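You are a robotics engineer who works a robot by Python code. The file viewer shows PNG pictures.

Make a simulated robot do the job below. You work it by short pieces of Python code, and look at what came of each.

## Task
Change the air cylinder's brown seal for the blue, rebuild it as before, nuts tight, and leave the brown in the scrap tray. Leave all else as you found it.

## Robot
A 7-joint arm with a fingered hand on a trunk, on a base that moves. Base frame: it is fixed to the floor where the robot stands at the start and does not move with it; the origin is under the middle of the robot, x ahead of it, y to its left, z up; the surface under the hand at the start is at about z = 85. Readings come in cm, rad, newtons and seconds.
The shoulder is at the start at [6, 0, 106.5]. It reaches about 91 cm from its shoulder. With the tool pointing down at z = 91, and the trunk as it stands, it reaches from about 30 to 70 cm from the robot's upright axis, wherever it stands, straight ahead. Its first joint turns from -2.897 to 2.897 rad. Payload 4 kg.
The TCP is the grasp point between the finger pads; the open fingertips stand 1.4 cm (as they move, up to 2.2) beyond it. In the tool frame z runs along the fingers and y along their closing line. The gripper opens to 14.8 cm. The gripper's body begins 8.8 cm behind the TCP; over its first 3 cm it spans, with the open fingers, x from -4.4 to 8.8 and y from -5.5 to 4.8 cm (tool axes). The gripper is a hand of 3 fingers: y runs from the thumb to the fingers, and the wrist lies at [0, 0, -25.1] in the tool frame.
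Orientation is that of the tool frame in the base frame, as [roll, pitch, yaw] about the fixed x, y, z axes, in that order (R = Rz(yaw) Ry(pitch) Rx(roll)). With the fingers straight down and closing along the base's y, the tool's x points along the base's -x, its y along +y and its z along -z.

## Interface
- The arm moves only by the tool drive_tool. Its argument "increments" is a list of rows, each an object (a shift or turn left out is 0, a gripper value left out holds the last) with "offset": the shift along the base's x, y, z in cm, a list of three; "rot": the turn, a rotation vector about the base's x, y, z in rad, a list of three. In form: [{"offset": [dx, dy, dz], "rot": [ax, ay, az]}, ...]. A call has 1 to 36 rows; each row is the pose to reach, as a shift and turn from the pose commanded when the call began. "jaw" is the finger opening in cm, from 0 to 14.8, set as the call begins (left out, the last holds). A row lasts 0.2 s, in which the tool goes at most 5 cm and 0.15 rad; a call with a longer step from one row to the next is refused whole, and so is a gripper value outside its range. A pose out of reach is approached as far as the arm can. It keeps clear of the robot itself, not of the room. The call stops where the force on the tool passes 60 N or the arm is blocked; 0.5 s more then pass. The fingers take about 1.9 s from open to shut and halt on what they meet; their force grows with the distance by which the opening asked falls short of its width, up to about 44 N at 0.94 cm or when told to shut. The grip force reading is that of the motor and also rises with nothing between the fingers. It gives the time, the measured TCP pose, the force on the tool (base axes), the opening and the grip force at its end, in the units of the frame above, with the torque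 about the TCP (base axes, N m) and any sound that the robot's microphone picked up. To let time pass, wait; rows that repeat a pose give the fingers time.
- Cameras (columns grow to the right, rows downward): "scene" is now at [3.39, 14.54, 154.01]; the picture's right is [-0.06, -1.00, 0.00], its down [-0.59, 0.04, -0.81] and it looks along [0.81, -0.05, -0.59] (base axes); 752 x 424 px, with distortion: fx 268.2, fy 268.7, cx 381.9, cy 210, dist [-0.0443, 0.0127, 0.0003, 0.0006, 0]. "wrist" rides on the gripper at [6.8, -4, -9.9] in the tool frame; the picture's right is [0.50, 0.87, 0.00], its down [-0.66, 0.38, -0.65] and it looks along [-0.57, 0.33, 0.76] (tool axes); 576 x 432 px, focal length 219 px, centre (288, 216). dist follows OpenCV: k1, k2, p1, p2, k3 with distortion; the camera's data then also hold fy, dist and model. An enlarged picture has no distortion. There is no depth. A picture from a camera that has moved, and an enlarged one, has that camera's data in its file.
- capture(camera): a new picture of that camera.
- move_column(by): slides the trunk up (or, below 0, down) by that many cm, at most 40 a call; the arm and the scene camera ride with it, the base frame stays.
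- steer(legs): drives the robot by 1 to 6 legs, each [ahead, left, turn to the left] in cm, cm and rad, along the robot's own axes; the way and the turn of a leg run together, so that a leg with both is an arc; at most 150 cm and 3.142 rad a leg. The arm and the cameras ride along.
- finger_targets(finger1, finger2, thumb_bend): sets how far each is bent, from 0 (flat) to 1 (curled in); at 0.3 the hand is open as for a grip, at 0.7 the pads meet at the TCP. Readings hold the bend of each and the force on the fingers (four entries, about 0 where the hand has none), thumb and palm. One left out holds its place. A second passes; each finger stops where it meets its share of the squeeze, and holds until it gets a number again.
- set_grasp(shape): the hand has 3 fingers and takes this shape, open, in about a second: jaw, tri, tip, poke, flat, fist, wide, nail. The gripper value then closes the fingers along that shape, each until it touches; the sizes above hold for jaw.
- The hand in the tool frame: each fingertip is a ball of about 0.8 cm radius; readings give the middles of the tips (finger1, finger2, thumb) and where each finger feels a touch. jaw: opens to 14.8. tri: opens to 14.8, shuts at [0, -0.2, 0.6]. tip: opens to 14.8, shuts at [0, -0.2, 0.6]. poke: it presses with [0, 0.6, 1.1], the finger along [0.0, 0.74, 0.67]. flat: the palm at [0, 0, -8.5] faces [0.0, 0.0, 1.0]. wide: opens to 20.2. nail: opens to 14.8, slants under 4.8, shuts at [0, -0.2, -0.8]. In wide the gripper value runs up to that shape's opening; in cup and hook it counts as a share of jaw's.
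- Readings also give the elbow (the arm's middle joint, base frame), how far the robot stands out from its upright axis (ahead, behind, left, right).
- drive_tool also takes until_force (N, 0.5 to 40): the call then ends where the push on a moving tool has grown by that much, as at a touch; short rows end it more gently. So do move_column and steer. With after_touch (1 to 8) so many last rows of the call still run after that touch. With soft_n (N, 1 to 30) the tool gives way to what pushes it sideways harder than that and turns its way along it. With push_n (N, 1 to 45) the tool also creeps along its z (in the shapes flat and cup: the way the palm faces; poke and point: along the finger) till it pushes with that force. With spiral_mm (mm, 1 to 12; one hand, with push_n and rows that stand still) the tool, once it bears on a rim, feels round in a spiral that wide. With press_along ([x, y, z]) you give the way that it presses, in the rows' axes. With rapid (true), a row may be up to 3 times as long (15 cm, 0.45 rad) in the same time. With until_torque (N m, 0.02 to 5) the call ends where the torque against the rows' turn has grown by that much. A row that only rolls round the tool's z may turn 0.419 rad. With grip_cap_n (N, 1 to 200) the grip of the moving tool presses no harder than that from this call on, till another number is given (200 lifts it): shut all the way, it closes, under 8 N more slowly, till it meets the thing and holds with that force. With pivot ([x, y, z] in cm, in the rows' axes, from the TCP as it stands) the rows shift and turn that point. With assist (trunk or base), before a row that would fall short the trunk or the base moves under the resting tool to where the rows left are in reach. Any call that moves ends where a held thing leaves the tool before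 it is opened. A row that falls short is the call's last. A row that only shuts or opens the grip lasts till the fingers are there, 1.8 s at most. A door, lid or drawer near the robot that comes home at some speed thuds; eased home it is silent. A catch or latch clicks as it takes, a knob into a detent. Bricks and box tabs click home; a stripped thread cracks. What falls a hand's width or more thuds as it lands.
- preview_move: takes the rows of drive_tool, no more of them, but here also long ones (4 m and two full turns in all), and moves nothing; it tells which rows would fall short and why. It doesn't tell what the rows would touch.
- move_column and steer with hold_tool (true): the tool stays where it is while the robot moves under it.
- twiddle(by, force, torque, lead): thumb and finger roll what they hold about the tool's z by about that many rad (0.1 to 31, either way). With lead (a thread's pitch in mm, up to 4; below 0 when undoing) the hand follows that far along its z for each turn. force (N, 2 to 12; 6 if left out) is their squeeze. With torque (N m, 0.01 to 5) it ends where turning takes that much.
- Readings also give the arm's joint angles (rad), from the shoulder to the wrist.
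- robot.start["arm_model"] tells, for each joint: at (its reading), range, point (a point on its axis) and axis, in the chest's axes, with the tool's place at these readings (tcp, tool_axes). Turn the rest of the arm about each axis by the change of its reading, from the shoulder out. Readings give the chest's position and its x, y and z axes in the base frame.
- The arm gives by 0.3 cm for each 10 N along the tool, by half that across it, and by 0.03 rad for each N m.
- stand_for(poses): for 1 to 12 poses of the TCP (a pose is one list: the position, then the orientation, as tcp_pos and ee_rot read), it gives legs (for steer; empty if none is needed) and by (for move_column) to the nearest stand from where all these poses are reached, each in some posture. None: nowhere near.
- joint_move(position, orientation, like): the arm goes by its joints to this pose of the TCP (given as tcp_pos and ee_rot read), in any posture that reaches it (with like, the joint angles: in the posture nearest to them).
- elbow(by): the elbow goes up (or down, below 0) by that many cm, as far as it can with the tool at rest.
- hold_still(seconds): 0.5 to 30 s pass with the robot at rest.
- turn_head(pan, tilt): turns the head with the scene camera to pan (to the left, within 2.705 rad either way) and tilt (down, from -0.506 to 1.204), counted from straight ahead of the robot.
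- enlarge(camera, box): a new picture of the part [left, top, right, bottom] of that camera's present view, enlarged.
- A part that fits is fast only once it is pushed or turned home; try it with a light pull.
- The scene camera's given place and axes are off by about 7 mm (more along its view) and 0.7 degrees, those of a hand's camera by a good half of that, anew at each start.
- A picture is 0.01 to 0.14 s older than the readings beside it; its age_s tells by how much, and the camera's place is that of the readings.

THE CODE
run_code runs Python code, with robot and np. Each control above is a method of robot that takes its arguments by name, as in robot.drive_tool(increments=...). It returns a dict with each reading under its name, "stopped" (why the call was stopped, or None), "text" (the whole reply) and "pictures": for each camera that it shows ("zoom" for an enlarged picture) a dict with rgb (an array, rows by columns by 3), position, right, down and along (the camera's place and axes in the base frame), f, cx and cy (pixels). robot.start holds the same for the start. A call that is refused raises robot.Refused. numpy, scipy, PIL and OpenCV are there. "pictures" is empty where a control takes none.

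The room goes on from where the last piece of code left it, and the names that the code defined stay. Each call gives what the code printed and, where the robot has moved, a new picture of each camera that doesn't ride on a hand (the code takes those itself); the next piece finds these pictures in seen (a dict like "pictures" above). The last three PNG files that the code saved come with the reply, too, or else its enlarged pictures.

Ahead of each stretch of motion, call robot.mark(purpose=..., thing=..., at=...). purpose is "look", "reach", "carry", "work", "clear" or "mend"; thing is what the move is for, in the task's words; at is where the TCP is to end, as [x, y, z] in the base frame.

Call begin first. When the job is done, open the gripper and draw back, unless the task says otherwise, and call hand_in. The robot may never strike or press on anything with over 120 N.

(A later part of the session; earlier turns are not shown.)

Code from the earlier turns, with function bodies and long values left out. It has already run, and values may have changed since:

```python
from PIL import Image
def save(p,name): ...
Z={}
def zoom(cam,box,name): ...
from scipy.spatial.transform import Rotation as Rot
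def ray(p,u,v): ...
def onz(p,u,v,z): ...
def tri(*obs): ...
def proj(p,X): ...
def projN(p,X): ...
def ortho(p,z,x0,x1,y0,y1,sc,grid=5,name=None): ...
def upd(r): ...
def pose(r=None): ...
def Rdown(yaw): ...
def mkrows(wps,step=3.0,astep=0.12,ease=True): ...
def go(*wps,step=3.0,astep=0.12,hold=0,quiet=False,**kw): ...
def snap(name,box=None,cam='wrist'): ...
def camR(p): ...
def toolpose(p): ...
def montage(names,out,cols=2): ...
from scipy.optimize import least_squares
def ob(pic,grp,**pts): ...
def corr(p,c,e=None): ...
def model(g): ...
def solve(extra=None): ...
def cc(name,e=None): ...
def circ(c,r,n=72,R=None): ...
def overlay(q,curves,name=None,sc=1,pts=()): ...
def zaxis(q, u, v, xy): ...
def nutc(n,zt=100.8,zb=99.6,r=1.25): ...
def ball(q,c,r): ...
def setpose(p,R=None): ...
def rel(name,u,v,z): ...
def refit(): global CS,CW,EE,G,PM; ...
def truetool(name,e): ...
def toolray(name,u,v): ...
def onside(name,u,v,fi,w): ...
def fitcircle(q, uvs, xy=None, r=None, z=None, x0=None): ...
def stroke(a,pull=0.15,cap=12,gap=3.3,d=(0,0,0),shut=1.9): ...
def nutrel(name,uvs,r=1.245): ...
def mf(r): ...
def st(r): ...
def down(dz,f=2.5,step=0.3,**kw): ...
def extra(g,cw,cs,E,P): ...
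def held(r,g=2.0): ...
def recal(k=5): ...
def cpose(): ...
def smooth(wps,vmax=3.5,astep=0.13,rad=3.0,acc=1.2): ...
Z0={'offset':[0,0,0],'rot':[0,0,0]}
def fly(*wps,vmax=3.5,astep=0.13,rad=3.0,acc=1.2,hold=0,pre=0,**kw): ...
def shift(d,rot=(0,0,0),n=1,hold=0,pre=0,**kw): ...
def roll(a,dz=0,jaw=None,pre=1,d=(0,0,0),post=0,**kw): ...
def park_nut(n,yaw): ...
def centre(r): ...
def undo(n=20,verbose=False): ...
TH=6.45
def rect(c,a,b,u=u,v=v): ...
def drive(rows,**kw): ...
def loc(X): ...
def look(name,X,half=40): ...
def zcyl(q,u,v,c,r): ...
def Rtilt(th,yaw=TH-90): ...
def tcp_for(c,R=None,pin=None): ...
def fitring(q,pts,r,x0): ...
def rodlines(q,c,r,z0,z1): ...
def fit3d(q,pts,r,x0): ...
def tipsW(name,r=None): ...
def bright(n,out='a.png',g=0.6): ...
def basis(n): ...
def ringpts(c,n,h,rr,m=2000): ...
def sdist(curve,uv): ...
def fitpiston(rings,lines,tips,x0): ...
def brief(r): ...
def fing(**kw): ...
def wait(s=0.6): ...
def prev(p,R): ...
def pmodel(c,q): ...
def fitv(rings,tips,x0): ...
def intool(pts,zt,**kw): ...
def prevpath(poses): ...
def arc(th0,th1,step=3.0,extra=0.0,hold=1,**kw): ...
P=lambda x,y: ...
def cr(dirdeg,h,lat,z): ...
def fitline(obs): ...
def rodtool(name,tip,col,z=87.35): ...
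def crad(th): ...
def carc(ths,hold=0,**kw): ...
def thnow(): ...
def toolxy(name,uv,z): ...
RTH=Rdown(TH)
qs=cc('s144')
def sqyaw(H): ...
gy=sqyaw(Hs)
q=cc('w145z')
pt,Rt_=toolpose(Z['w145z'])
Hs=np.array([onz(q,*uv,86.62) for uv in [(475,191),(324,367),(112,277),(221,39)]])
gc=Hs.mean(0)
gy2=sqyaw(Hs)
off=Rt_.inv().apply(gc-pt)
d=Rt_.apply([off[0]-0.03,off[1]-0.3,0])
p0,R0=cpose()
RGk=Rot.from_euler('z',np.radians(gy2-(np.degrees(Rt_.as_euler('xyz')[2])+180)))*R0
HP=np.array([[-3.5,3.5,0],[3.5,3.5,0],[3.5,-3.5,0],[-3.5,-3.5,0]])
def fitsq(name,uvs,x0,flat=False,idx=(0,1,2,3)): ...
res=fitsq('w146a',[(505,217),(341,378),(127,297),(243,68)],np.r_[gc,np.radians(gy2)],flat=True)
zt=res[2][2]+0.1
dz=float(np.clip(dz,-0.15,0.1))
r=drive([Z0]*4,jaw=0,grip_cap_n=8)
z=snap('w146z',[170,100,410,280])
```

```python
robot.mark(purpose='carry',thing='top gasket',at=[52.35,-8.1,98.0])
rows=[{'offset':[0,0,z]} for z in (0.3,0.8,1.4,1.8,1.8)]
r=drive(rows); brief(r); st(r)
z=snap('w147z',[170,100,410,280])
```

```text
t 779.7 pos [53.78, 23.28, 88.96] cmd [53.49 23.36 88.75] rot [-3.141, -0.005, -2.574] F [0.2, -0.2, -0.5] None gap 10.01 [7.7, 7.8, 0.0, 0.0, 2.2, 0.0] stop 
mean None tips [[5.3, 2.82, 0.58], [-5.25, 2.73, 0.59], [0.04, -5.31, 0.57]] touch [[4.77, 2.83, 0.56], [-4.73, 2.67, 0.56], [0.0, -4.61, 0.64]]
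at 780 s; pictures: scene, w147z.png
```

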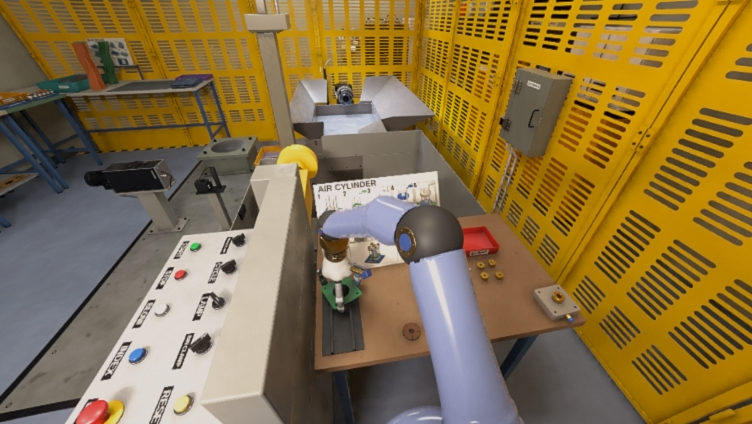

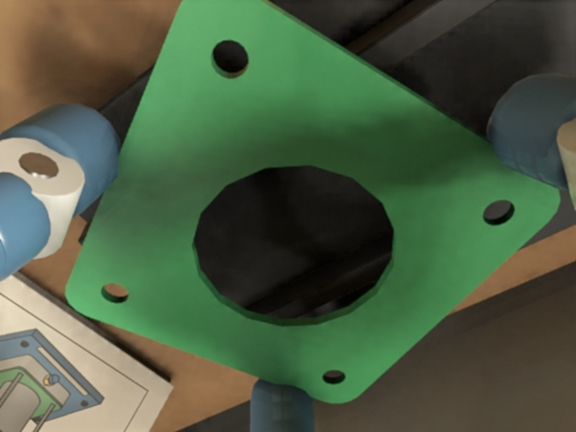

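```python
pt,Rt_=toolpose(Z['w147z'])
res=fitsq('w147z',[(499,212),(334,377),(115,293),(230,58)],np.r_[pt+[0,0,-0.5],np.radians(32)],flat=True); print(res)
GOFF=res[2]; GYAW=res[1][0]-(np.degrees(Rt_.as_euler('xyz')[2])+180); print(GOFF,GYAW)
p0,R0=cpose(); RG2=Rot.from_euler('z',np.radians(TH-res[1][0]))*R0
tg=np.array([52.28,-8.0,0])-RG2.apply([GOFF[0],GOFF[1],0]); print(tg)
r=fly(([p0[0],p0[1]-1,97],R0),([tg[0],tg[1]+14,106.3],RG2),([tg[0],tg[1],106.3],RG2),([tg[0],tg[1],104.0],RG2),vmax=3,acc=0.7,rad=4,hold=2); st(r)
z=snap('w148z',[160,60,420,290]); s=snap('s148',[415,225,495,300],cam='scene')
```

```text
(array([53.787, 23.412, 88.483]), array([32.118]), array([0.179, 0.068, 0.415]), array([ 0.2,  0.1,  0.1, -0.2, -0.2, -0.2, -0.1,  0.2]))
[0.179 0.068 0.415] -0.20152089992390643
[52.466 -8.047 -0.001]
t 784.0 pos [52.63, -8.03, 104.25] cmd [ 52.47  -8.05 104.  ] rot [-3.14, -0.001, -3.021] F [0.3, 0.3, -0.6] [ 0.33 -0.31 -0.35] gap 9.9 [8.1, 8.0, 0.0, 0.1, 1.4, 0.0] stop 
mean [ 0.33 -0.31 -0.35] tips [[5.3, 2.82, 0.58], [-5.24, 2.84, 0.67], [0.0, -5.27, 0.62]] touch [[4.72, 2.83, 0.65], [-4.67, 2.83, 0.59], [0.02, -4.5, 0.59]]
at 784 s; pictures: scene, w148z.png, s148.png
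```

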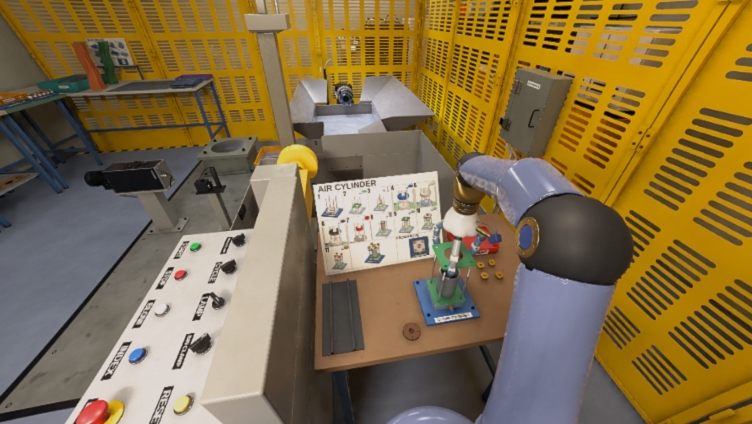

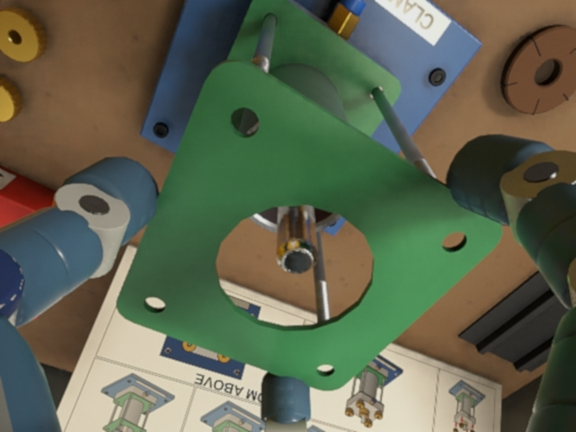

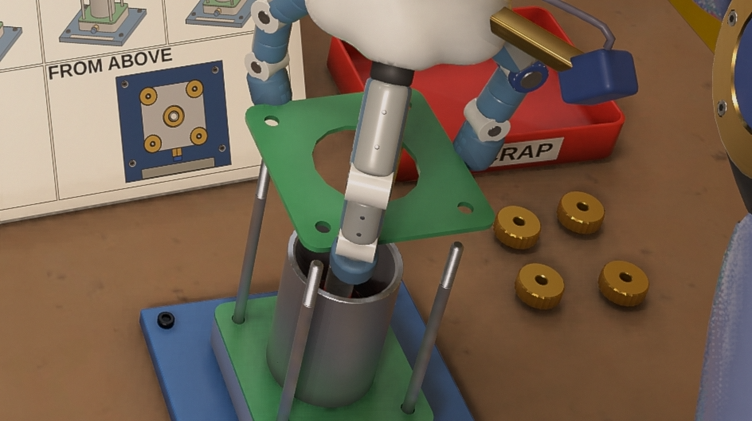

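```python
snap('w148a',[266,70,326,142]); snap('w148b',[356,120,420,200]); snap('w148c',[290,185,350,265]); snap('s148b',[428,240,482,272],cam='scene')
ims=[Image.fromarray(Z[k]['rgb']) for k in ['w148a','w148b','w148c']]
for i,k in enumerate(['w148a','w148b','w148c']): print(k,ims[i].size)
M=Image.new('RGB',(1152,864)); M.paste(ims[0],(0,0)); M.paste(ims[1],(576,0)); M.paste(ims[2],(0,432)); snap('w148d',[200,195,260,245]); M.paste(Image.fromarray(Z['w148d']['rgb']),(576,432)); M.save('m.png')
Image.fromarray(Z['s148b']['rgb']).resize((1504,842),Image.BICUBIC).save('n.png')
```

```text
w148a (576, 432)
w148b (576, 432)
w148c (576, 432)
at 784 s; pictures: w148d.png, m.png, n.png
```

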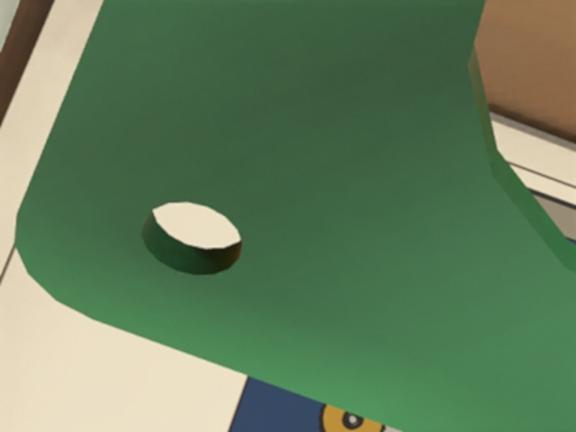

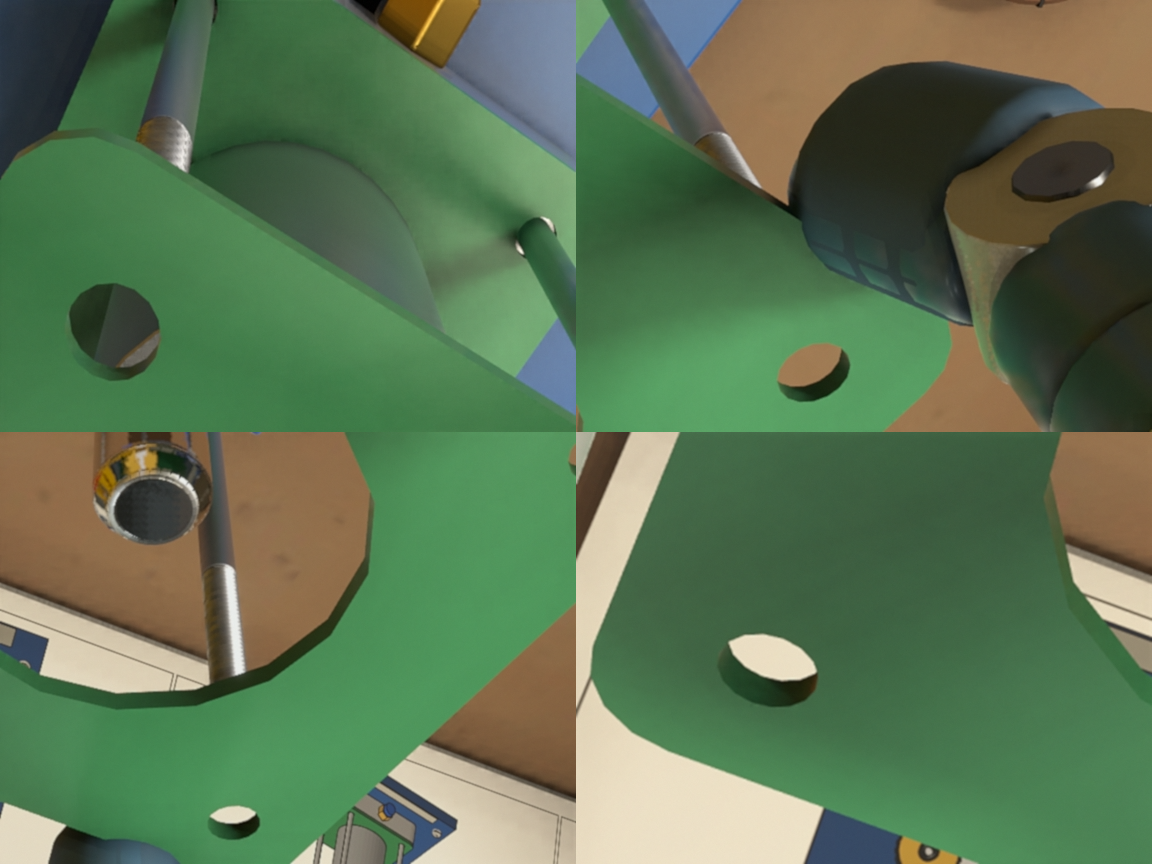

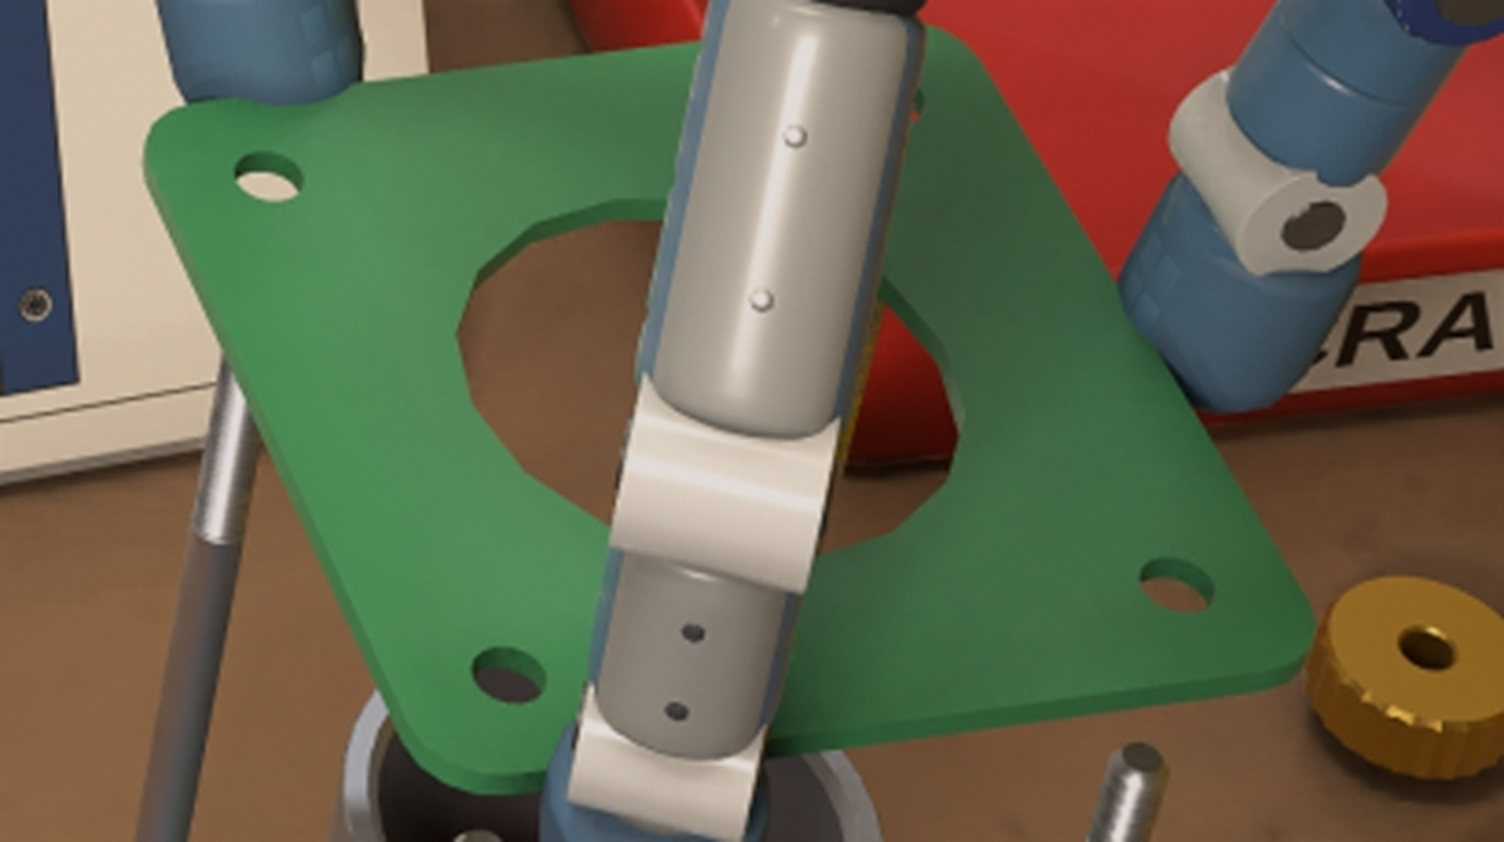

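```python
def fitG(obs,x0,flat=False,z=None):
    def un(x):
        c=np.r_[x[:2],z] if z is not None else x[:3]
        return c,Rot.from_rotvec([0,0,x[3]])*(Rot.identity() if flat else Rot.from_rotvec([x[4],x[5],0]))
    def f(x):
        c,R=un(x); out=[]
        for q,i,uv in obs:
            o,d=ray(q,*uv); out+=list(np.cross(c+R.apply(HP[i])-o,d))
        return out+[1e-6*v for v in x]
    s=least_squares(f,np.r_[x0,0,0]); return un(s.x)[0],np.degrees(s.x[3:]),np.abs(s.fun).max().round(3)
def fitS(lines,pts,x0=(52.3,-8,np.radians(TH))):
    def f(x):
        R=Rot.from_rotvec([0,0,x[2]]); out=[]
        for q,i,uv in lines:
            o,d=ray(q,*uv); P=np.r_[x[:2],0]+R.apply(HP[i]); out.append(((P[0]-o[0])*d[1]-(P[1]-o[1])*d[0])/np.hypot(d[0],d[1]))
        for q,i,uv,z in pts:
            P=np.r_[x[:2],0]+(R.apply(HP[i]) if i is not None else 0); out+=list(0.5*(onz(q,*uv,z)[:2]-P[:2]))
        return out
    s=least_squares(f,x0); return s.x[:2],np.degrees(s.x[2]),np.round(s.fun,3)
qa,qb2,qc,qd=[cc(k) for k in ['w148a','w148b','w148c','w148d']]; pt,Rt_=toolpose(Z['w148a']); print(pt)
obsW=[(qa,3,(114,331)),(qb2,0,(238,372)),(qc,1,(234,390)),(qd,2,(192,238))]
gW=fitG(obsW,np.r_[52.3,-8,103.8,0.11]); print('gasket wrist',gW); gWf=fitG(obsW,np.r_[52.3,-8,103.8,0.11],flat=True); print('flat',gWf)
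sW=fitS([(qa,3,(165,135)),(qb2,0,(137,147)),(qc,1,(219,137)),(qc,1,(226,245))],[]); print('studs wrist',sW,'rod top',onz(qc,153,78,103.2))
qs=cc('s148b'); qs2=cc('s148')
obsS=[(qs,1,(134.5,88.5)),(qs,0,(254.5,337)),(qs,3,(588.5,292.5))]
gS=fitG(obsS,np.r_[52.3,-8,103.8,0.11],flat=True,z=gWf[0][2]); print('gasket scene',gS)
sS=fitS([(qs,1,(109,270))],[(qs,3,(569.5,378.5),101.45),(qs2,0,(317,264),101.45)]); print('studs scene',sS)
```

```text
[ 52.649  -8.071 104.083]
gasket wrist (array([ 52.462,  -7.956, 103.666]), array([ 6.584, -0.224, -0.161]), np.float64(0.002))
flat (array([ 52.464,  -7.959, 103.667]), array([6.661, 0.   , 0.   ]), np.float64(0.012))
studs wrist (array([52.16 , -8.063]), np.float64(6.093962325232101), array([ 0.   , -0.   ,  0.021, -0.021])) rod top [ 52.243  -8.006 103.2  ]
gasket scene (array([ 52.596,  -8.064, 103.667]), array([6.689, 0.   , 0.   ]), np.float64(0.012))
studs scene (array([52.283, -8.075]), np.float64(6.4396254612919845), array([-0.009,  0.015,  0.009, -0.009,  0.008]))
at 784 s; pictures: none, as the robot has not moved
```

```python
r=shift([-0.27,-0.04,-1.85],rot=(0,0,np.radians(-0.2)),n=4,hold=2); st(r)
def lookholes(tag):
    snap(tag+'a',[265,106,305,136]); snap(tag+'b',[366,168,406,198]); snap(tag+'c',[290,185,350,265]); snap(tag+'d',[200,205,240,235]); s=snap('s'+tag,[428,246,482,278],cam='scene')
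    M=Image.new('RGB',(1152,864))
    for k,xy in zip('abcd',[(0,0),(576,0),(0,432),(576,432)]): M.paste(Image.fromarray(Z[tag+k]['rgb']),xy)
    M.save('m.png'); Image.fromarray(s['rgb']).resize((1504,842),Image.BICUBIC).save('n.png'); print(toolpose(Z[tag+'a'])[0])
lookholes('w149')
```

```text
t 785.3 pos [52.2, -8.15, 102.34] cmd [ 52.2   -8.09 102.15] rot [-3.139, -0.001, -3.03] F [0.5, -0.7, -0.1] [-0.14 -0.3  -0.15] gap 9.9 [8.1, 8.1, 0.1, 0.0, 1.4, 0.1] stop 
mean [-0.14 -0.3  -0.15] tips [[5.3, 2.82, 0.58], [-5.24, 2.84, 0.67], [0.0, -5.27, 0.62]] touch [[4.66, 2.82, 0.54], [-4.74, 2.81, 0.57], [0.04, -4.55, 0.55]]
[ 52.343  -8.163 102.202]
at 785 s; pictures: scene, sw149.png, m.png, n.png
```

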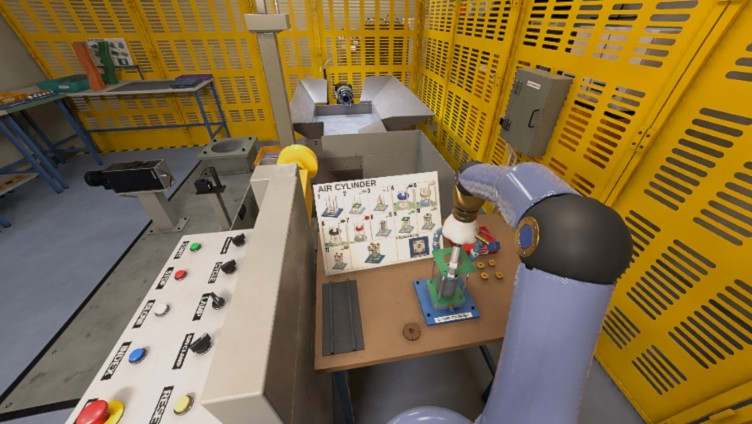

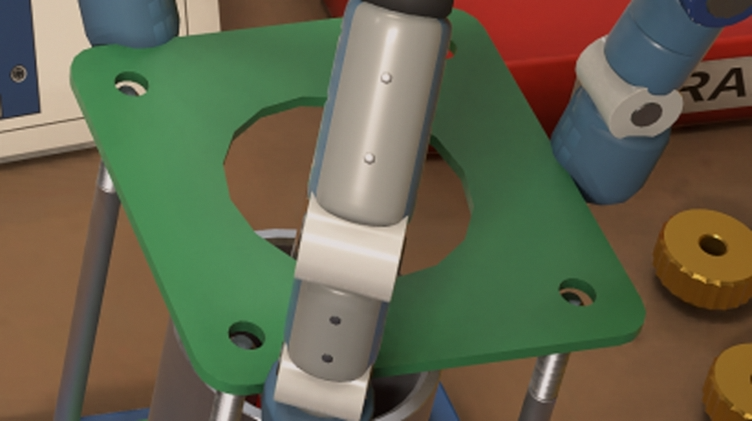

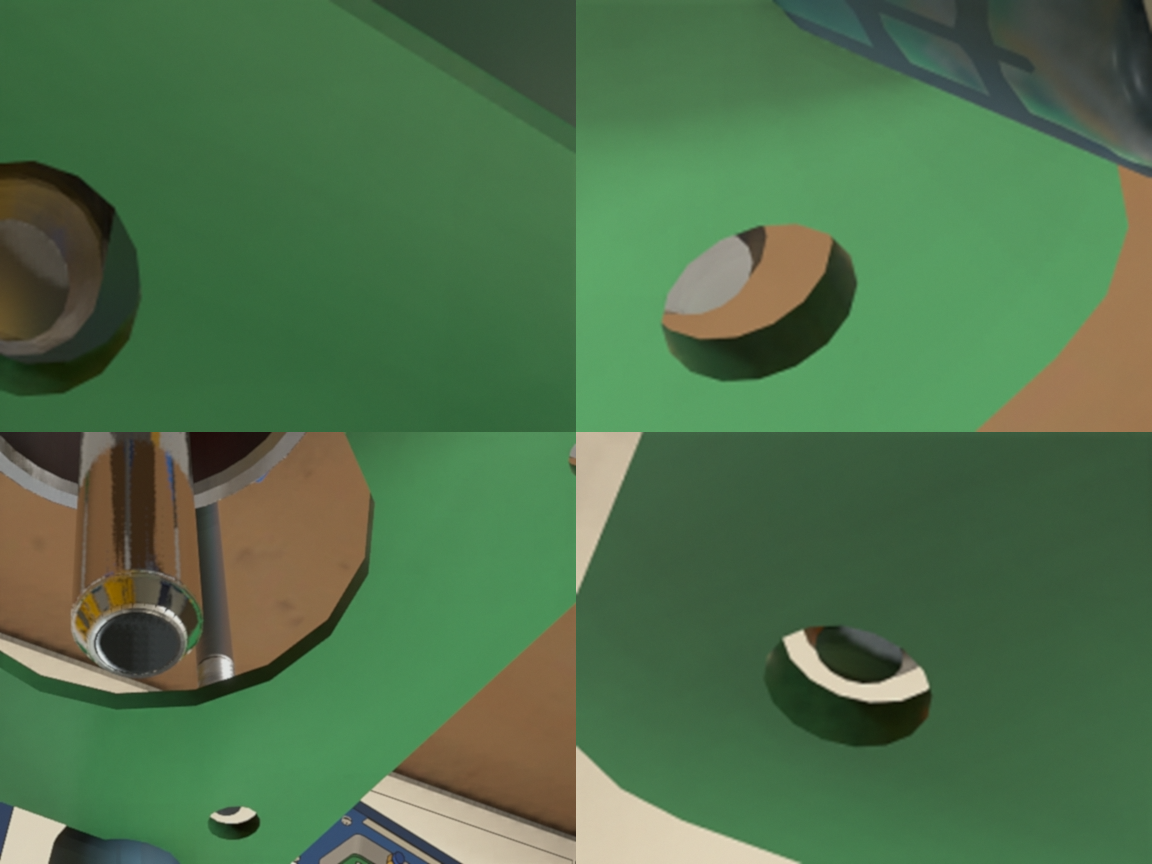

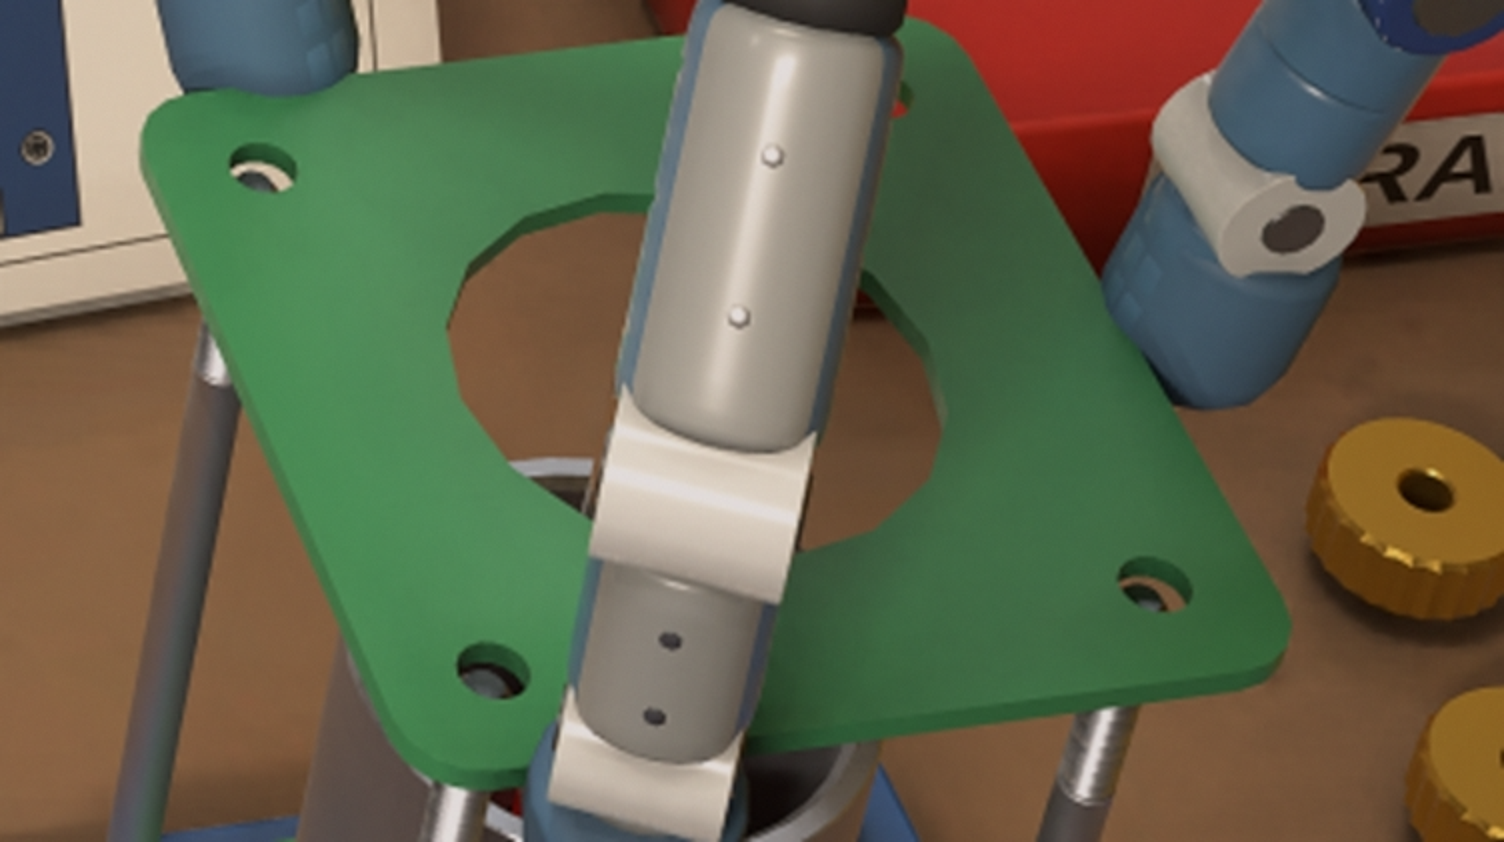

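```python
pt,Rt_=toolpose(Z['w149a']); zg=pt[2]-0.416; print(zg)
D=[]
for k,tip,hole in [('a',(15,281),(32,279)),('b',(130,268),(183,302)),('d',(283,218),(272,253)),('c',(229,376),(234,390))]:
    q=cc('w149'+k); D.append(onz(q,*tip,101.45)-onz(q,*hole,zg)); print(k,D[-1])
d=np.mean(D,0)[:2]; print(d)
d=np.clip(d*0.8,-0.1,0.1)
robot.mark(purpose='work',thing='top gasket',at=[52.3,-8.1,97.9])
rows=[{'offset':[float(d[0]),float(d[1]),-0.12*k]} for k in range(0,9)]
r=drive(rows,until_force=3.0); brief(r); st(r)
z=snap('w150z',[160,60,420,290]); s=snap('s150',[415,225,495,300],cam='scene')
```

```text
101.78568853761624
a [ 0.147 -0.004 -0.336]
b [ 0.104 -0.038 -0.336]
d [ 0.103  0.012 -0.336]
c [ 0.113  0.033 -0.336]
[0.117 0.   ]
t 787.4 pos [52.38, -8.11, 101.4] cmd [ 52.29  -8.09 101.19] rot [-3.139, -0.001, -3.03] F [0.1, -0.2, -0.5] None gap 10.03 [8.3, 8.3, 0.0, 0.0, 1.0, 0.0] stop 
mean None tips [[5.28, 2.84, 0.63], [-5.24, 2.84, 0.67], [0.0, -5.27, 0.62]] touch [[4.65, 2.95, 0.58], [-4.68, 2.79, 0.54], [0.01, -4.52, 0.58]]
at 787 s; pictures: scene, w150z.png, s150.png
```

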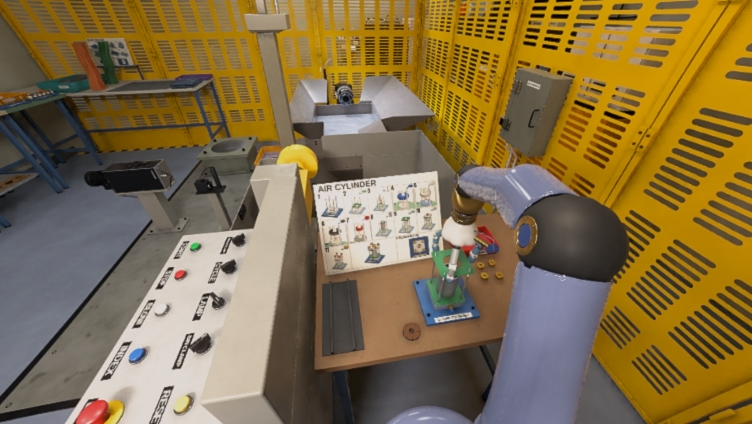

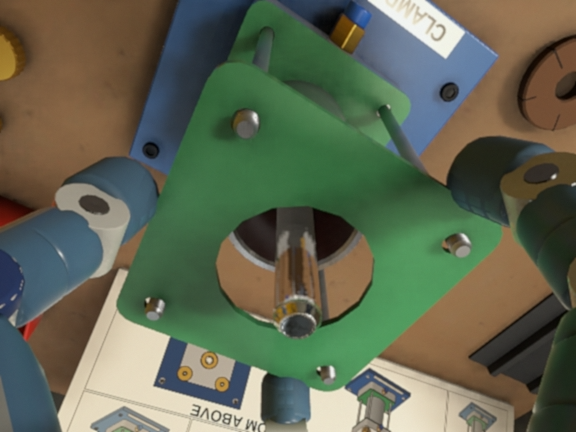

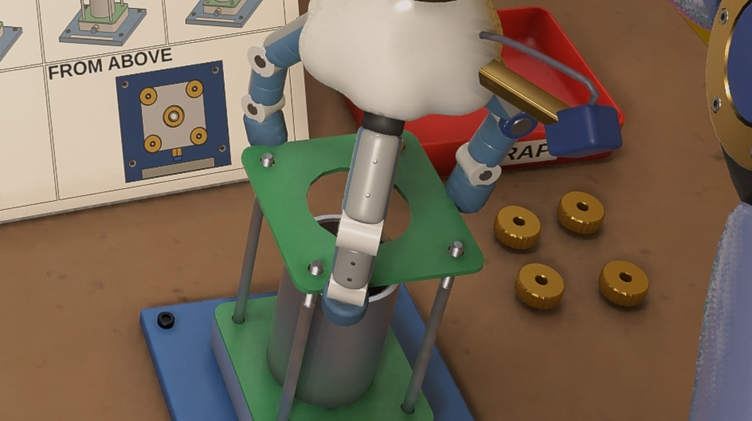

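```python
r=down(3.55,f=3.0,step=0.3); st(r)
z=snap('w151z',[160,60,420,290]); print(toolpose(z)[0])
if toolpose(z)[0][2]<98.15:
    robot.mark(purpose='clear',thing='top gasket',at=[52.3,-8.1,106])
    r=shift([0,0,0],jaw=11.6); st(r)
s=snap('s151',[415,225,495,300],cam='scene'); z=snap('w151y',[160,60,420,290])
```

```text
t 789.7 pos [52.47, -8.23, 99.29] cmd [52.29 -8.09 99.3 ] rot [-3.139, -0.001, -3.028] F [-0.6, -0.4, 0.5] None gap 10.03 [8.5, 7.9, 0.0, 0.0, 0.9, 0.0] stop stopped in row 9: the force on the tool changed by as much as was aske
mean None tips [[5.28, 2.84, 0.63], [-5.24, 2.84, 0.67], [0.0, -5.27, 0.62]] touch [[4.6, 2.9, 0.65], [-4.66, 2.8, 0.55], [-0.05, -4.44, 0.57]]
[52.539 -8.285 99.197]
at 790 s; pictures: scene, w151z.png, s151.png, w151y.png
```

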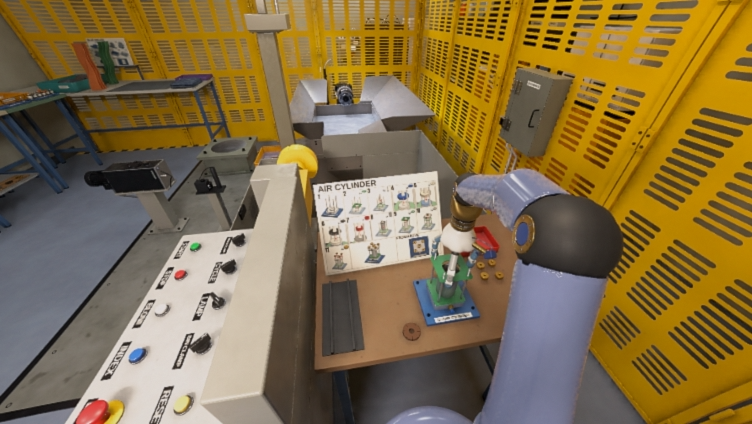

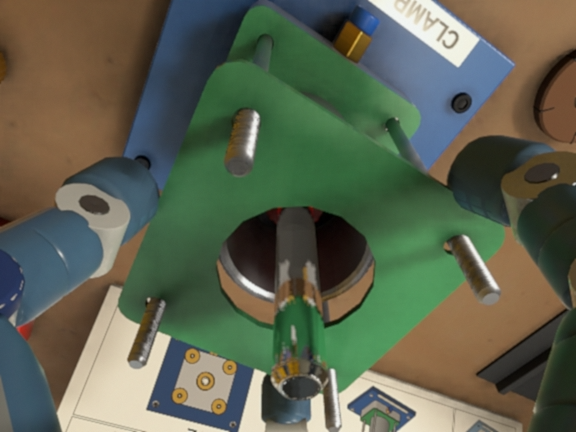

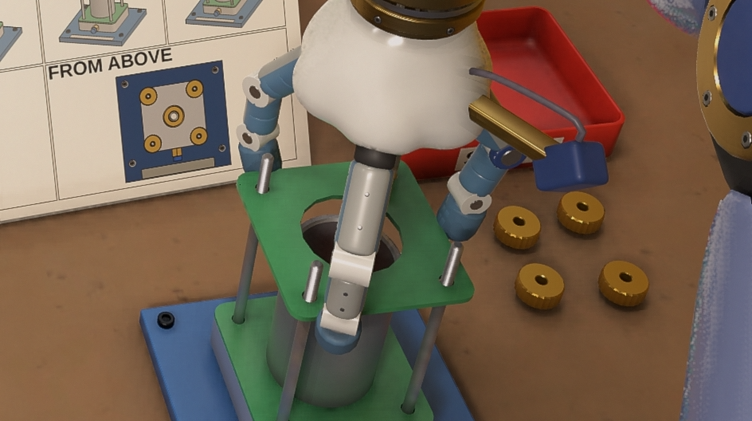

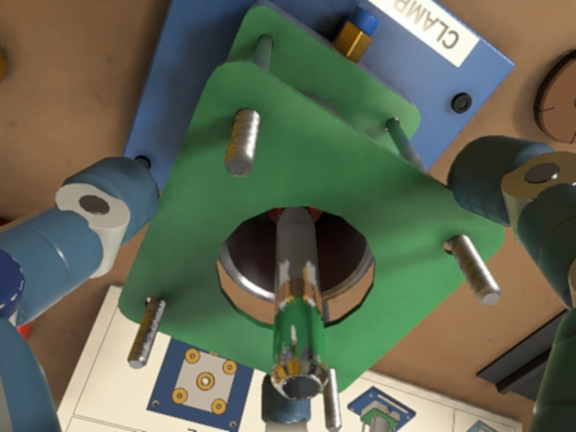

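```python
rows=[{'offset':[-0.08,0.12,-0.25*k]} for k in range(1,8)]
r=drive(rows,until_force=4.0); brief(r); st(r)
z=snap('w152z',[160,60,420,290]); print(toolpose(z)[0])
if toolpose(z)[0][2]<98.15:
    robot.mark(purpose='clear',thing='top gasket',at=[52.3,-8.1,106])
    r=shift([0,0,0],jaw=11.6); st(r)
s=snap('s152',[415,225,495,300],cam='scene'); z=snap('w152y',[160,60,420,290])
```

```text
t 791.6 pos [52.47, -8.09, 97.66] cmd [52.21 -7.97 97.55] rot [-3.138, -0.003, -3.028] F [0.3, -3.7, 1.2] None gap 8.33 [3.3, 2.5, 0.0, 0.1, 4.0, 0.0] stop 
mean None tips [[4.46, 2.33, 0.58], [-4.39, 2.29, 0.46], [-0.01, -4.97, 0.59]] touch [[4.8, 2.86, -1.48], [-4.61, 2.83, -1.23], [0.03, -4.46, -0.15]]
[52.494 -8.123 97.546]
t 793.2 pos [52.41, -7.86, 97.58] cmd [52.21 -7.97 97.55] rot [-3.139, -0.001, -3.03] F [-0.4, -0.1, -0.7] [ 0.   -0.79  0.45] gap 11.57 [0.0, 0.0, 0.0, 0.0, 0.1, 0.1] stop 
mean [ 0.   -0.79  0.45] tips [[5.66, 3.15, 0.64], [-5.7, 3.29, 0.54], [-0.03, -6.67, 0.54]] touch None
at 793 s; pictures: scene, w152z.png, s152.png, w152y.png
```

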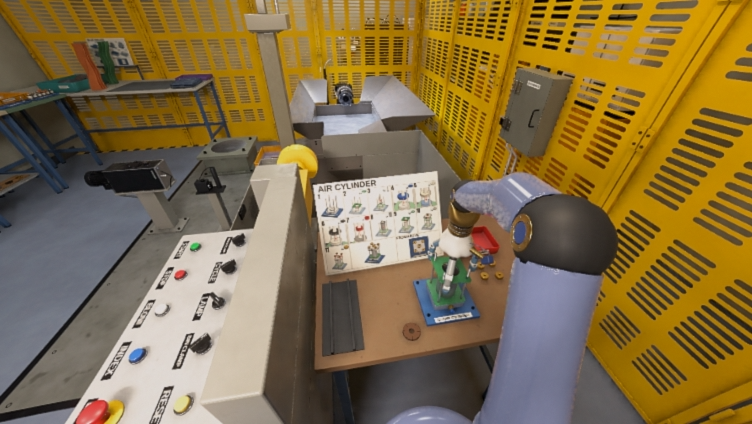

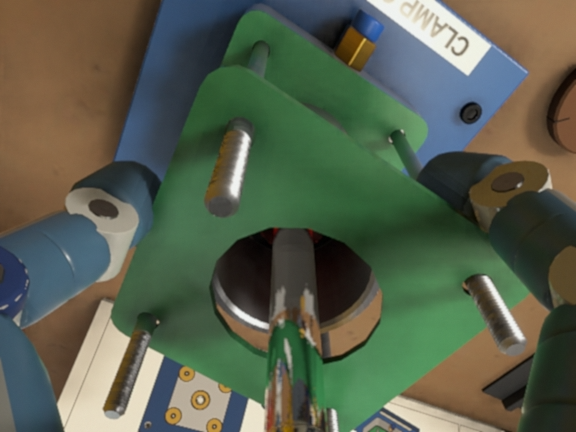

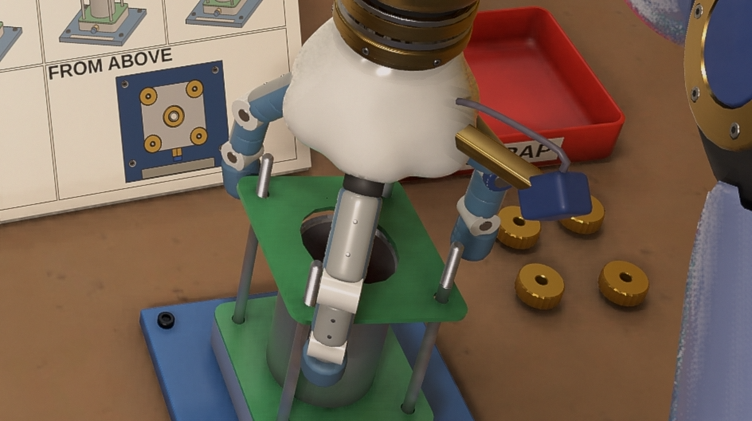

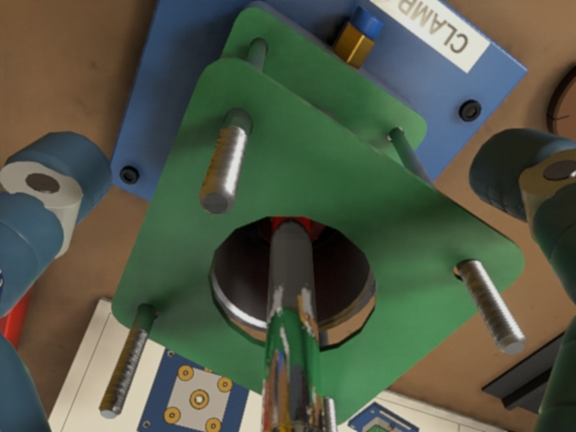

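```python
Cs=np.array([52.27,-8.04]); SPs=[np.r_[Cs,0]+Rot.from_euler('z',np.radians(TH)).apply(h) for h in HP]
def zat(q,uv,P):
    o,d=ray(q,*uv); t=((P[:2]-o[:2])@d[:2])/(d[:2]@d[:2]); return round(float(o[2]+t*d[2]),2)
s=snap('s153',[430,250,484,290],cam='scene'); qs=cc('s152'); q=cc('w152y')
print('scene',zat(qs,(311,303),SPs[0]),zat(qs,(262,195),SPs[1]),zat(qs,(442,297),SPs[3]))
print('wrist',zat(q,(467,269),SPs[0]),zat(q,(146,311),SPs[2]),zat(q,(238,121),SPs[3]))
```

```text
scene 98.7 98.7 97.68
wrist 98.69 97.58 97.58
at 793 s; pictures: s153.png
```

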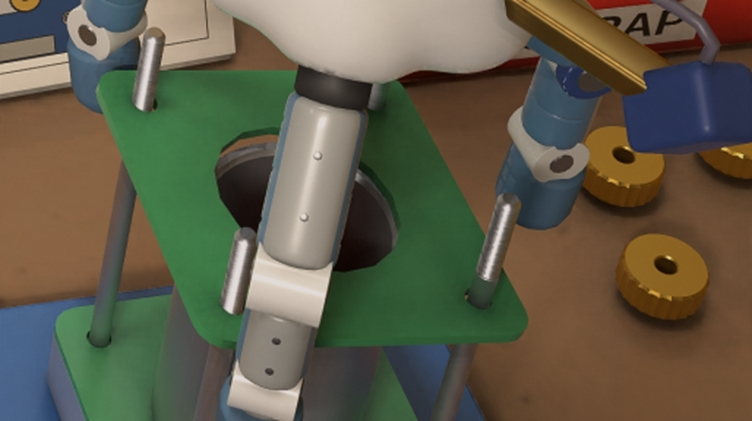

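```python
p0,_=cpose()
robot.mark(purpose='mend',thing='top gasket',at=[52.3,-8.3,98.9])
r=fly([p0[0],p0[1]-0.05,99.8],[52.2,-8.3,100.7],vmax=1.6,acc=1.0,rad=0.5)
r=shift([0,0,0],jaw=5.5); st(r)
r=down(2.1,f=6.0,step=0.25); st(r)
z=snap('w154y',[160,60,420,290]); s=snap('s154',[430,250,484,290],cam='scene')
```

```text
t 794.4 pos [52.46, -8.32, 100.58] cmd [ 52.2  -8.3 100.7] rot [-3.139, -0.001, -3.03] F [-0.3, -0.3, 0.5] None gap 11.58 [0.0, 0.0, 0.1, 0.0, 0.0, 0.0] stop 
t 796.3 pos [52.47, -8.33, 100.59] cmd [ 52.2  -8.3 100.7] rot [-3.139, -0.001, -3.03] F [-0.4, -0.8, 0.3] [0.05 0.01 0.06] gap 5.53 [0.0, 0.1, 0.0, 0.0, 0.1, 0.0] stop 
mean [0.05 0.01 0.06] tips [[3.03, 1.68, 0.6], [-2.98, 1.73, 0.6], [-0.05, -3.59, 0.63]] touch None
t 798.8 pos [52.48, -8.32, 99.08] cmd [52.2  -8.3  99.08] rot [-3.139, -0.001, -3.03] F [-0.2, -0.8, 2.2] None gap 5.47 [1.4, 1.2, 0.1, 0.0, 0.0, 0.0] stop stopped in row 9: the force on the tool changed by as much as was aske
mean None tips [[3.03, 1.68, 0.6], [-3.01, 1.71, 0.6], [0.0, -3.5, 0.62]] touch [[2.96, 1.76, 1.46], [-3.04, 1.82, 1.48], None]
at 799 s; pictures: scene, w154y.png, s154.png
```

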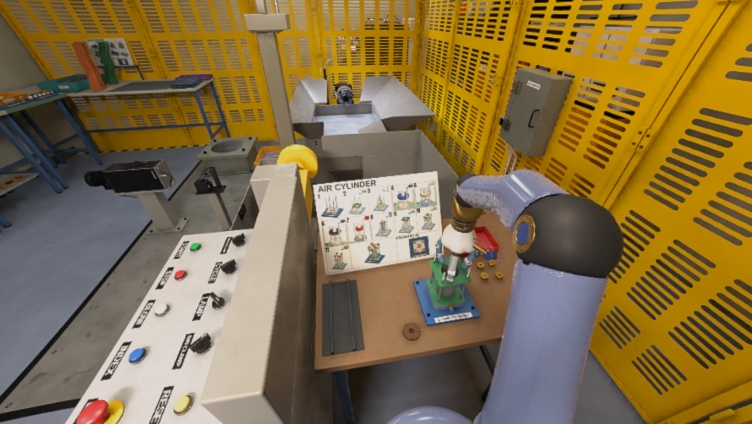

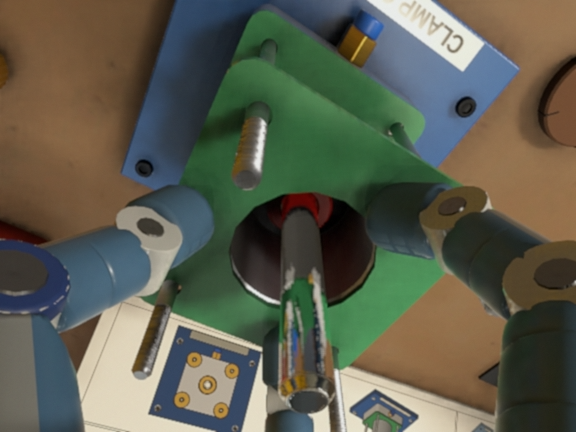

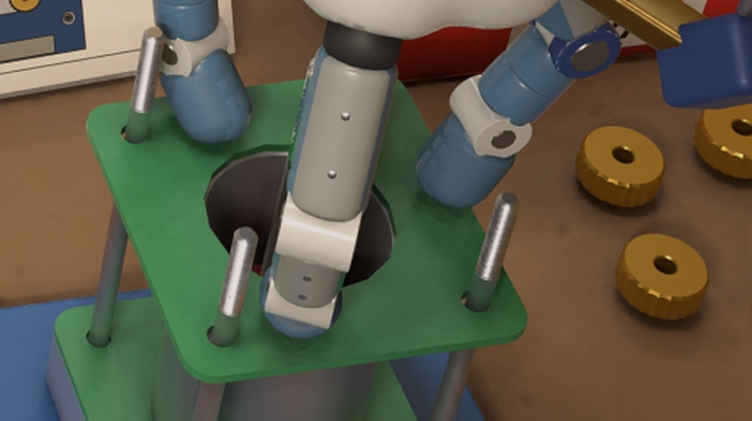

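```python
qs=cc('s154'); q=cc('w154y')
print('scene',zat(qs,(225,336),SPs[0]),zat(qs,(135,134),SPs[1]),zat(qs,(478,302),SPs[3]),'tips',zat(qs,(246,232),SPs[0]),zat(qs,(154,31),SPs[1]),zat(qs,(508,198),SPs[3]))
print('wrist',zat(q,(170,286),SPs[2]),zat(q,(259,111),SPs[3]),'tips',zat(q,(140,374),SPs[2]),zat(q,(246,179),SPs[3]))
z=snap('w154h',[255,150,335,210])
print([k for k in Z if k.startswith('w') and 97.5<toolpose(Z[k])[0][2]<103 and abs(toolpose(Z[k])[0][1]+8.2)<0.6 and abs(toolpose(Z[k])[0][0]-52.3)<0.6][:40])
```

```text
scene 97.53 97.54 97.46 tips 101.55 101.59 101.5
wrist 97.49 97.62 tips 101.46 101.68
['w23', 'w23_n', 'w24', 'w24_n', 'w24_s', 'w25_n', 'w33', 'w33NL', 'w33NR', 'w33FL', 'w33FR', 'w34', 'w35', 'w36', 'w41', 'w41_t', 'w43', 'w44', 'w50', 'w50n', 'w135z', 'w136z', 'w142b', 'w149a', 'w149b', 'w149c', 'w149d', 'w150z', 'w151z', 'w151y', 'w152z', 'w152y', 'w154y', 'w154h']
at 799 s; pictures: w154h.png
```

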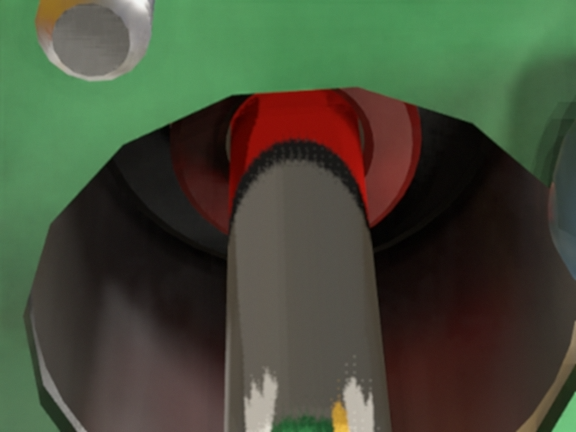

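```python
recal(4); p0,_=cpose()
robot.mark(purpose='reach',thing='head',at=[47.5,-41,89.4])
r=fly(([p0[0],p0[1],106.5],RTH),[50,-22,105],[47.5,-41,98],[47.5,-41,92.0],jaw=4.6,vmax=3.5,rad=3,hold=1); st(r)
p=snap('w155'); z=snap('w155z',[190,90,390,240])
```

```text
recal [ 0.253  0.009 -0.049] [ 0.    -0.005 -0.002]
t 802.3 pos [47.27, -40.99, 91.98] cmd [ 47.5 -41.   92. ] rot [3.139, -0.002, -3.028] F [0.2, 0.0, 0.4] None gap 4.59 [0.0, 0.1, 0.0, 0.0, 0.1, 0.0] stop 
mean None tips [[2.67, 1.54, 0.65], [-2.71, 1.56, 0.45], [0.06, -3.06, 0.6]] touch None
at 802 s; pictures: scene, w155.png, w155z.png
```

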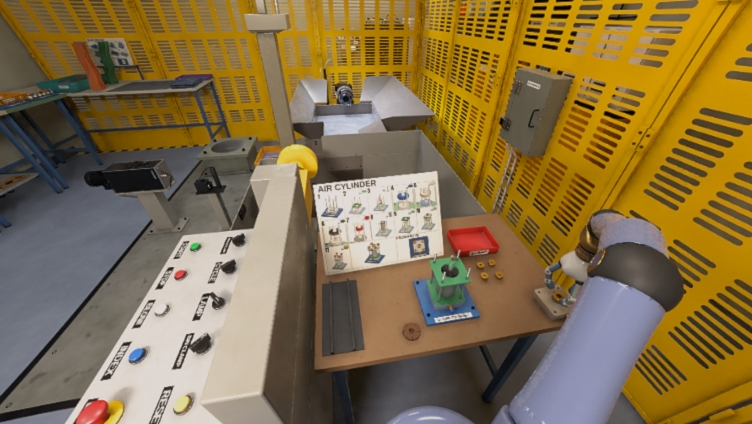

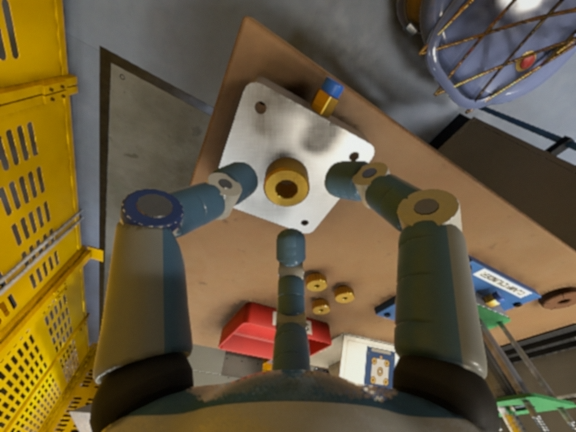

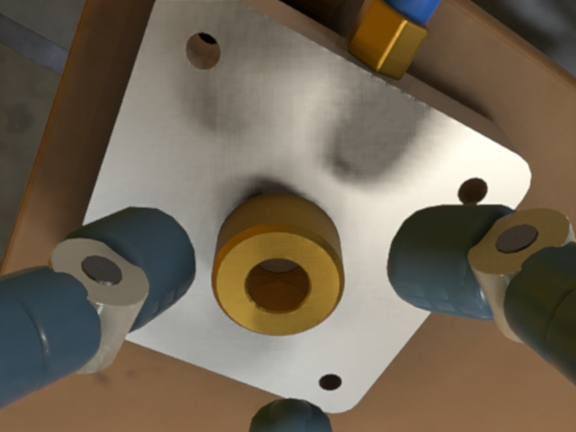

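```python
q=cc('w155z'); pt,Rt_=toolpose(Z['w155z'])
g=fitG([(q,3,(203,50)),(q,0,(472,190)),(q,1,(330,381))],np.r_[47.4,-41,88,0.11],flat=True); print(g,pt)
BU=[(216,281),(232,246),(279,232),(324,246),(340,281),(322,318),(279,333),(234,318)]
(cb,rb,_),f=fitcircle(q,BU,z=g[0][2]+1.75,x0=[47.4,-41,1.5]); print(cb,rb,f)
cen=(cb+g[0][:2])/2; off=Rt_.inv().apply(np.r_[cen,88]-pt); d=Rt_.apply([off[0]-0.03,off[1]-0.1,0]); print(off,d)
zt=g[0][2]+1.62; p0,R0=cpose(); print(zt, zt-pt[2]+p0[2])
r=fly([p0[0]+d[0],p0[1]+d[1],zt-pt[2]+p0[2]],vmax=1.0,acc=0.6,hold=1); st(r)
z=snap('w156a',[190,110,390,260])
```

```text
(array([ 47.626, -41.175,  87.634]), array([9.421, 0.   , 0.   ]), np.float64(0.006)) [ 47.409 -41.026  91.999]
[ 47.638 -41.158] 1.461865592976628 [ 0.008  0.017 -0.049  0.029  0.01  -0.005 -0.016  0.006]
[-0.212 -0.166  3.998] [ 0.27  -0.237 -0.   ]
89.2537158454313 89.25492955870732
t 803.7 pos [47.57, -41.38, 89.27] cmd [ 47.77 -41.24  89.25] rot [3.139, -0.002, -3.028] F [-0.7, 0.0, 0.6] None gap 4.59 [0.0, 0.0, 0.1, 0.0, 0.0, 0.0] stop 
mean None tips [[2.67, 1.54, 0.65], [-2.71, 1.56, 0.45], [0.06, -3.06, 0.6]] touch None
at 804 s; pictures: scene, w156a.png
```

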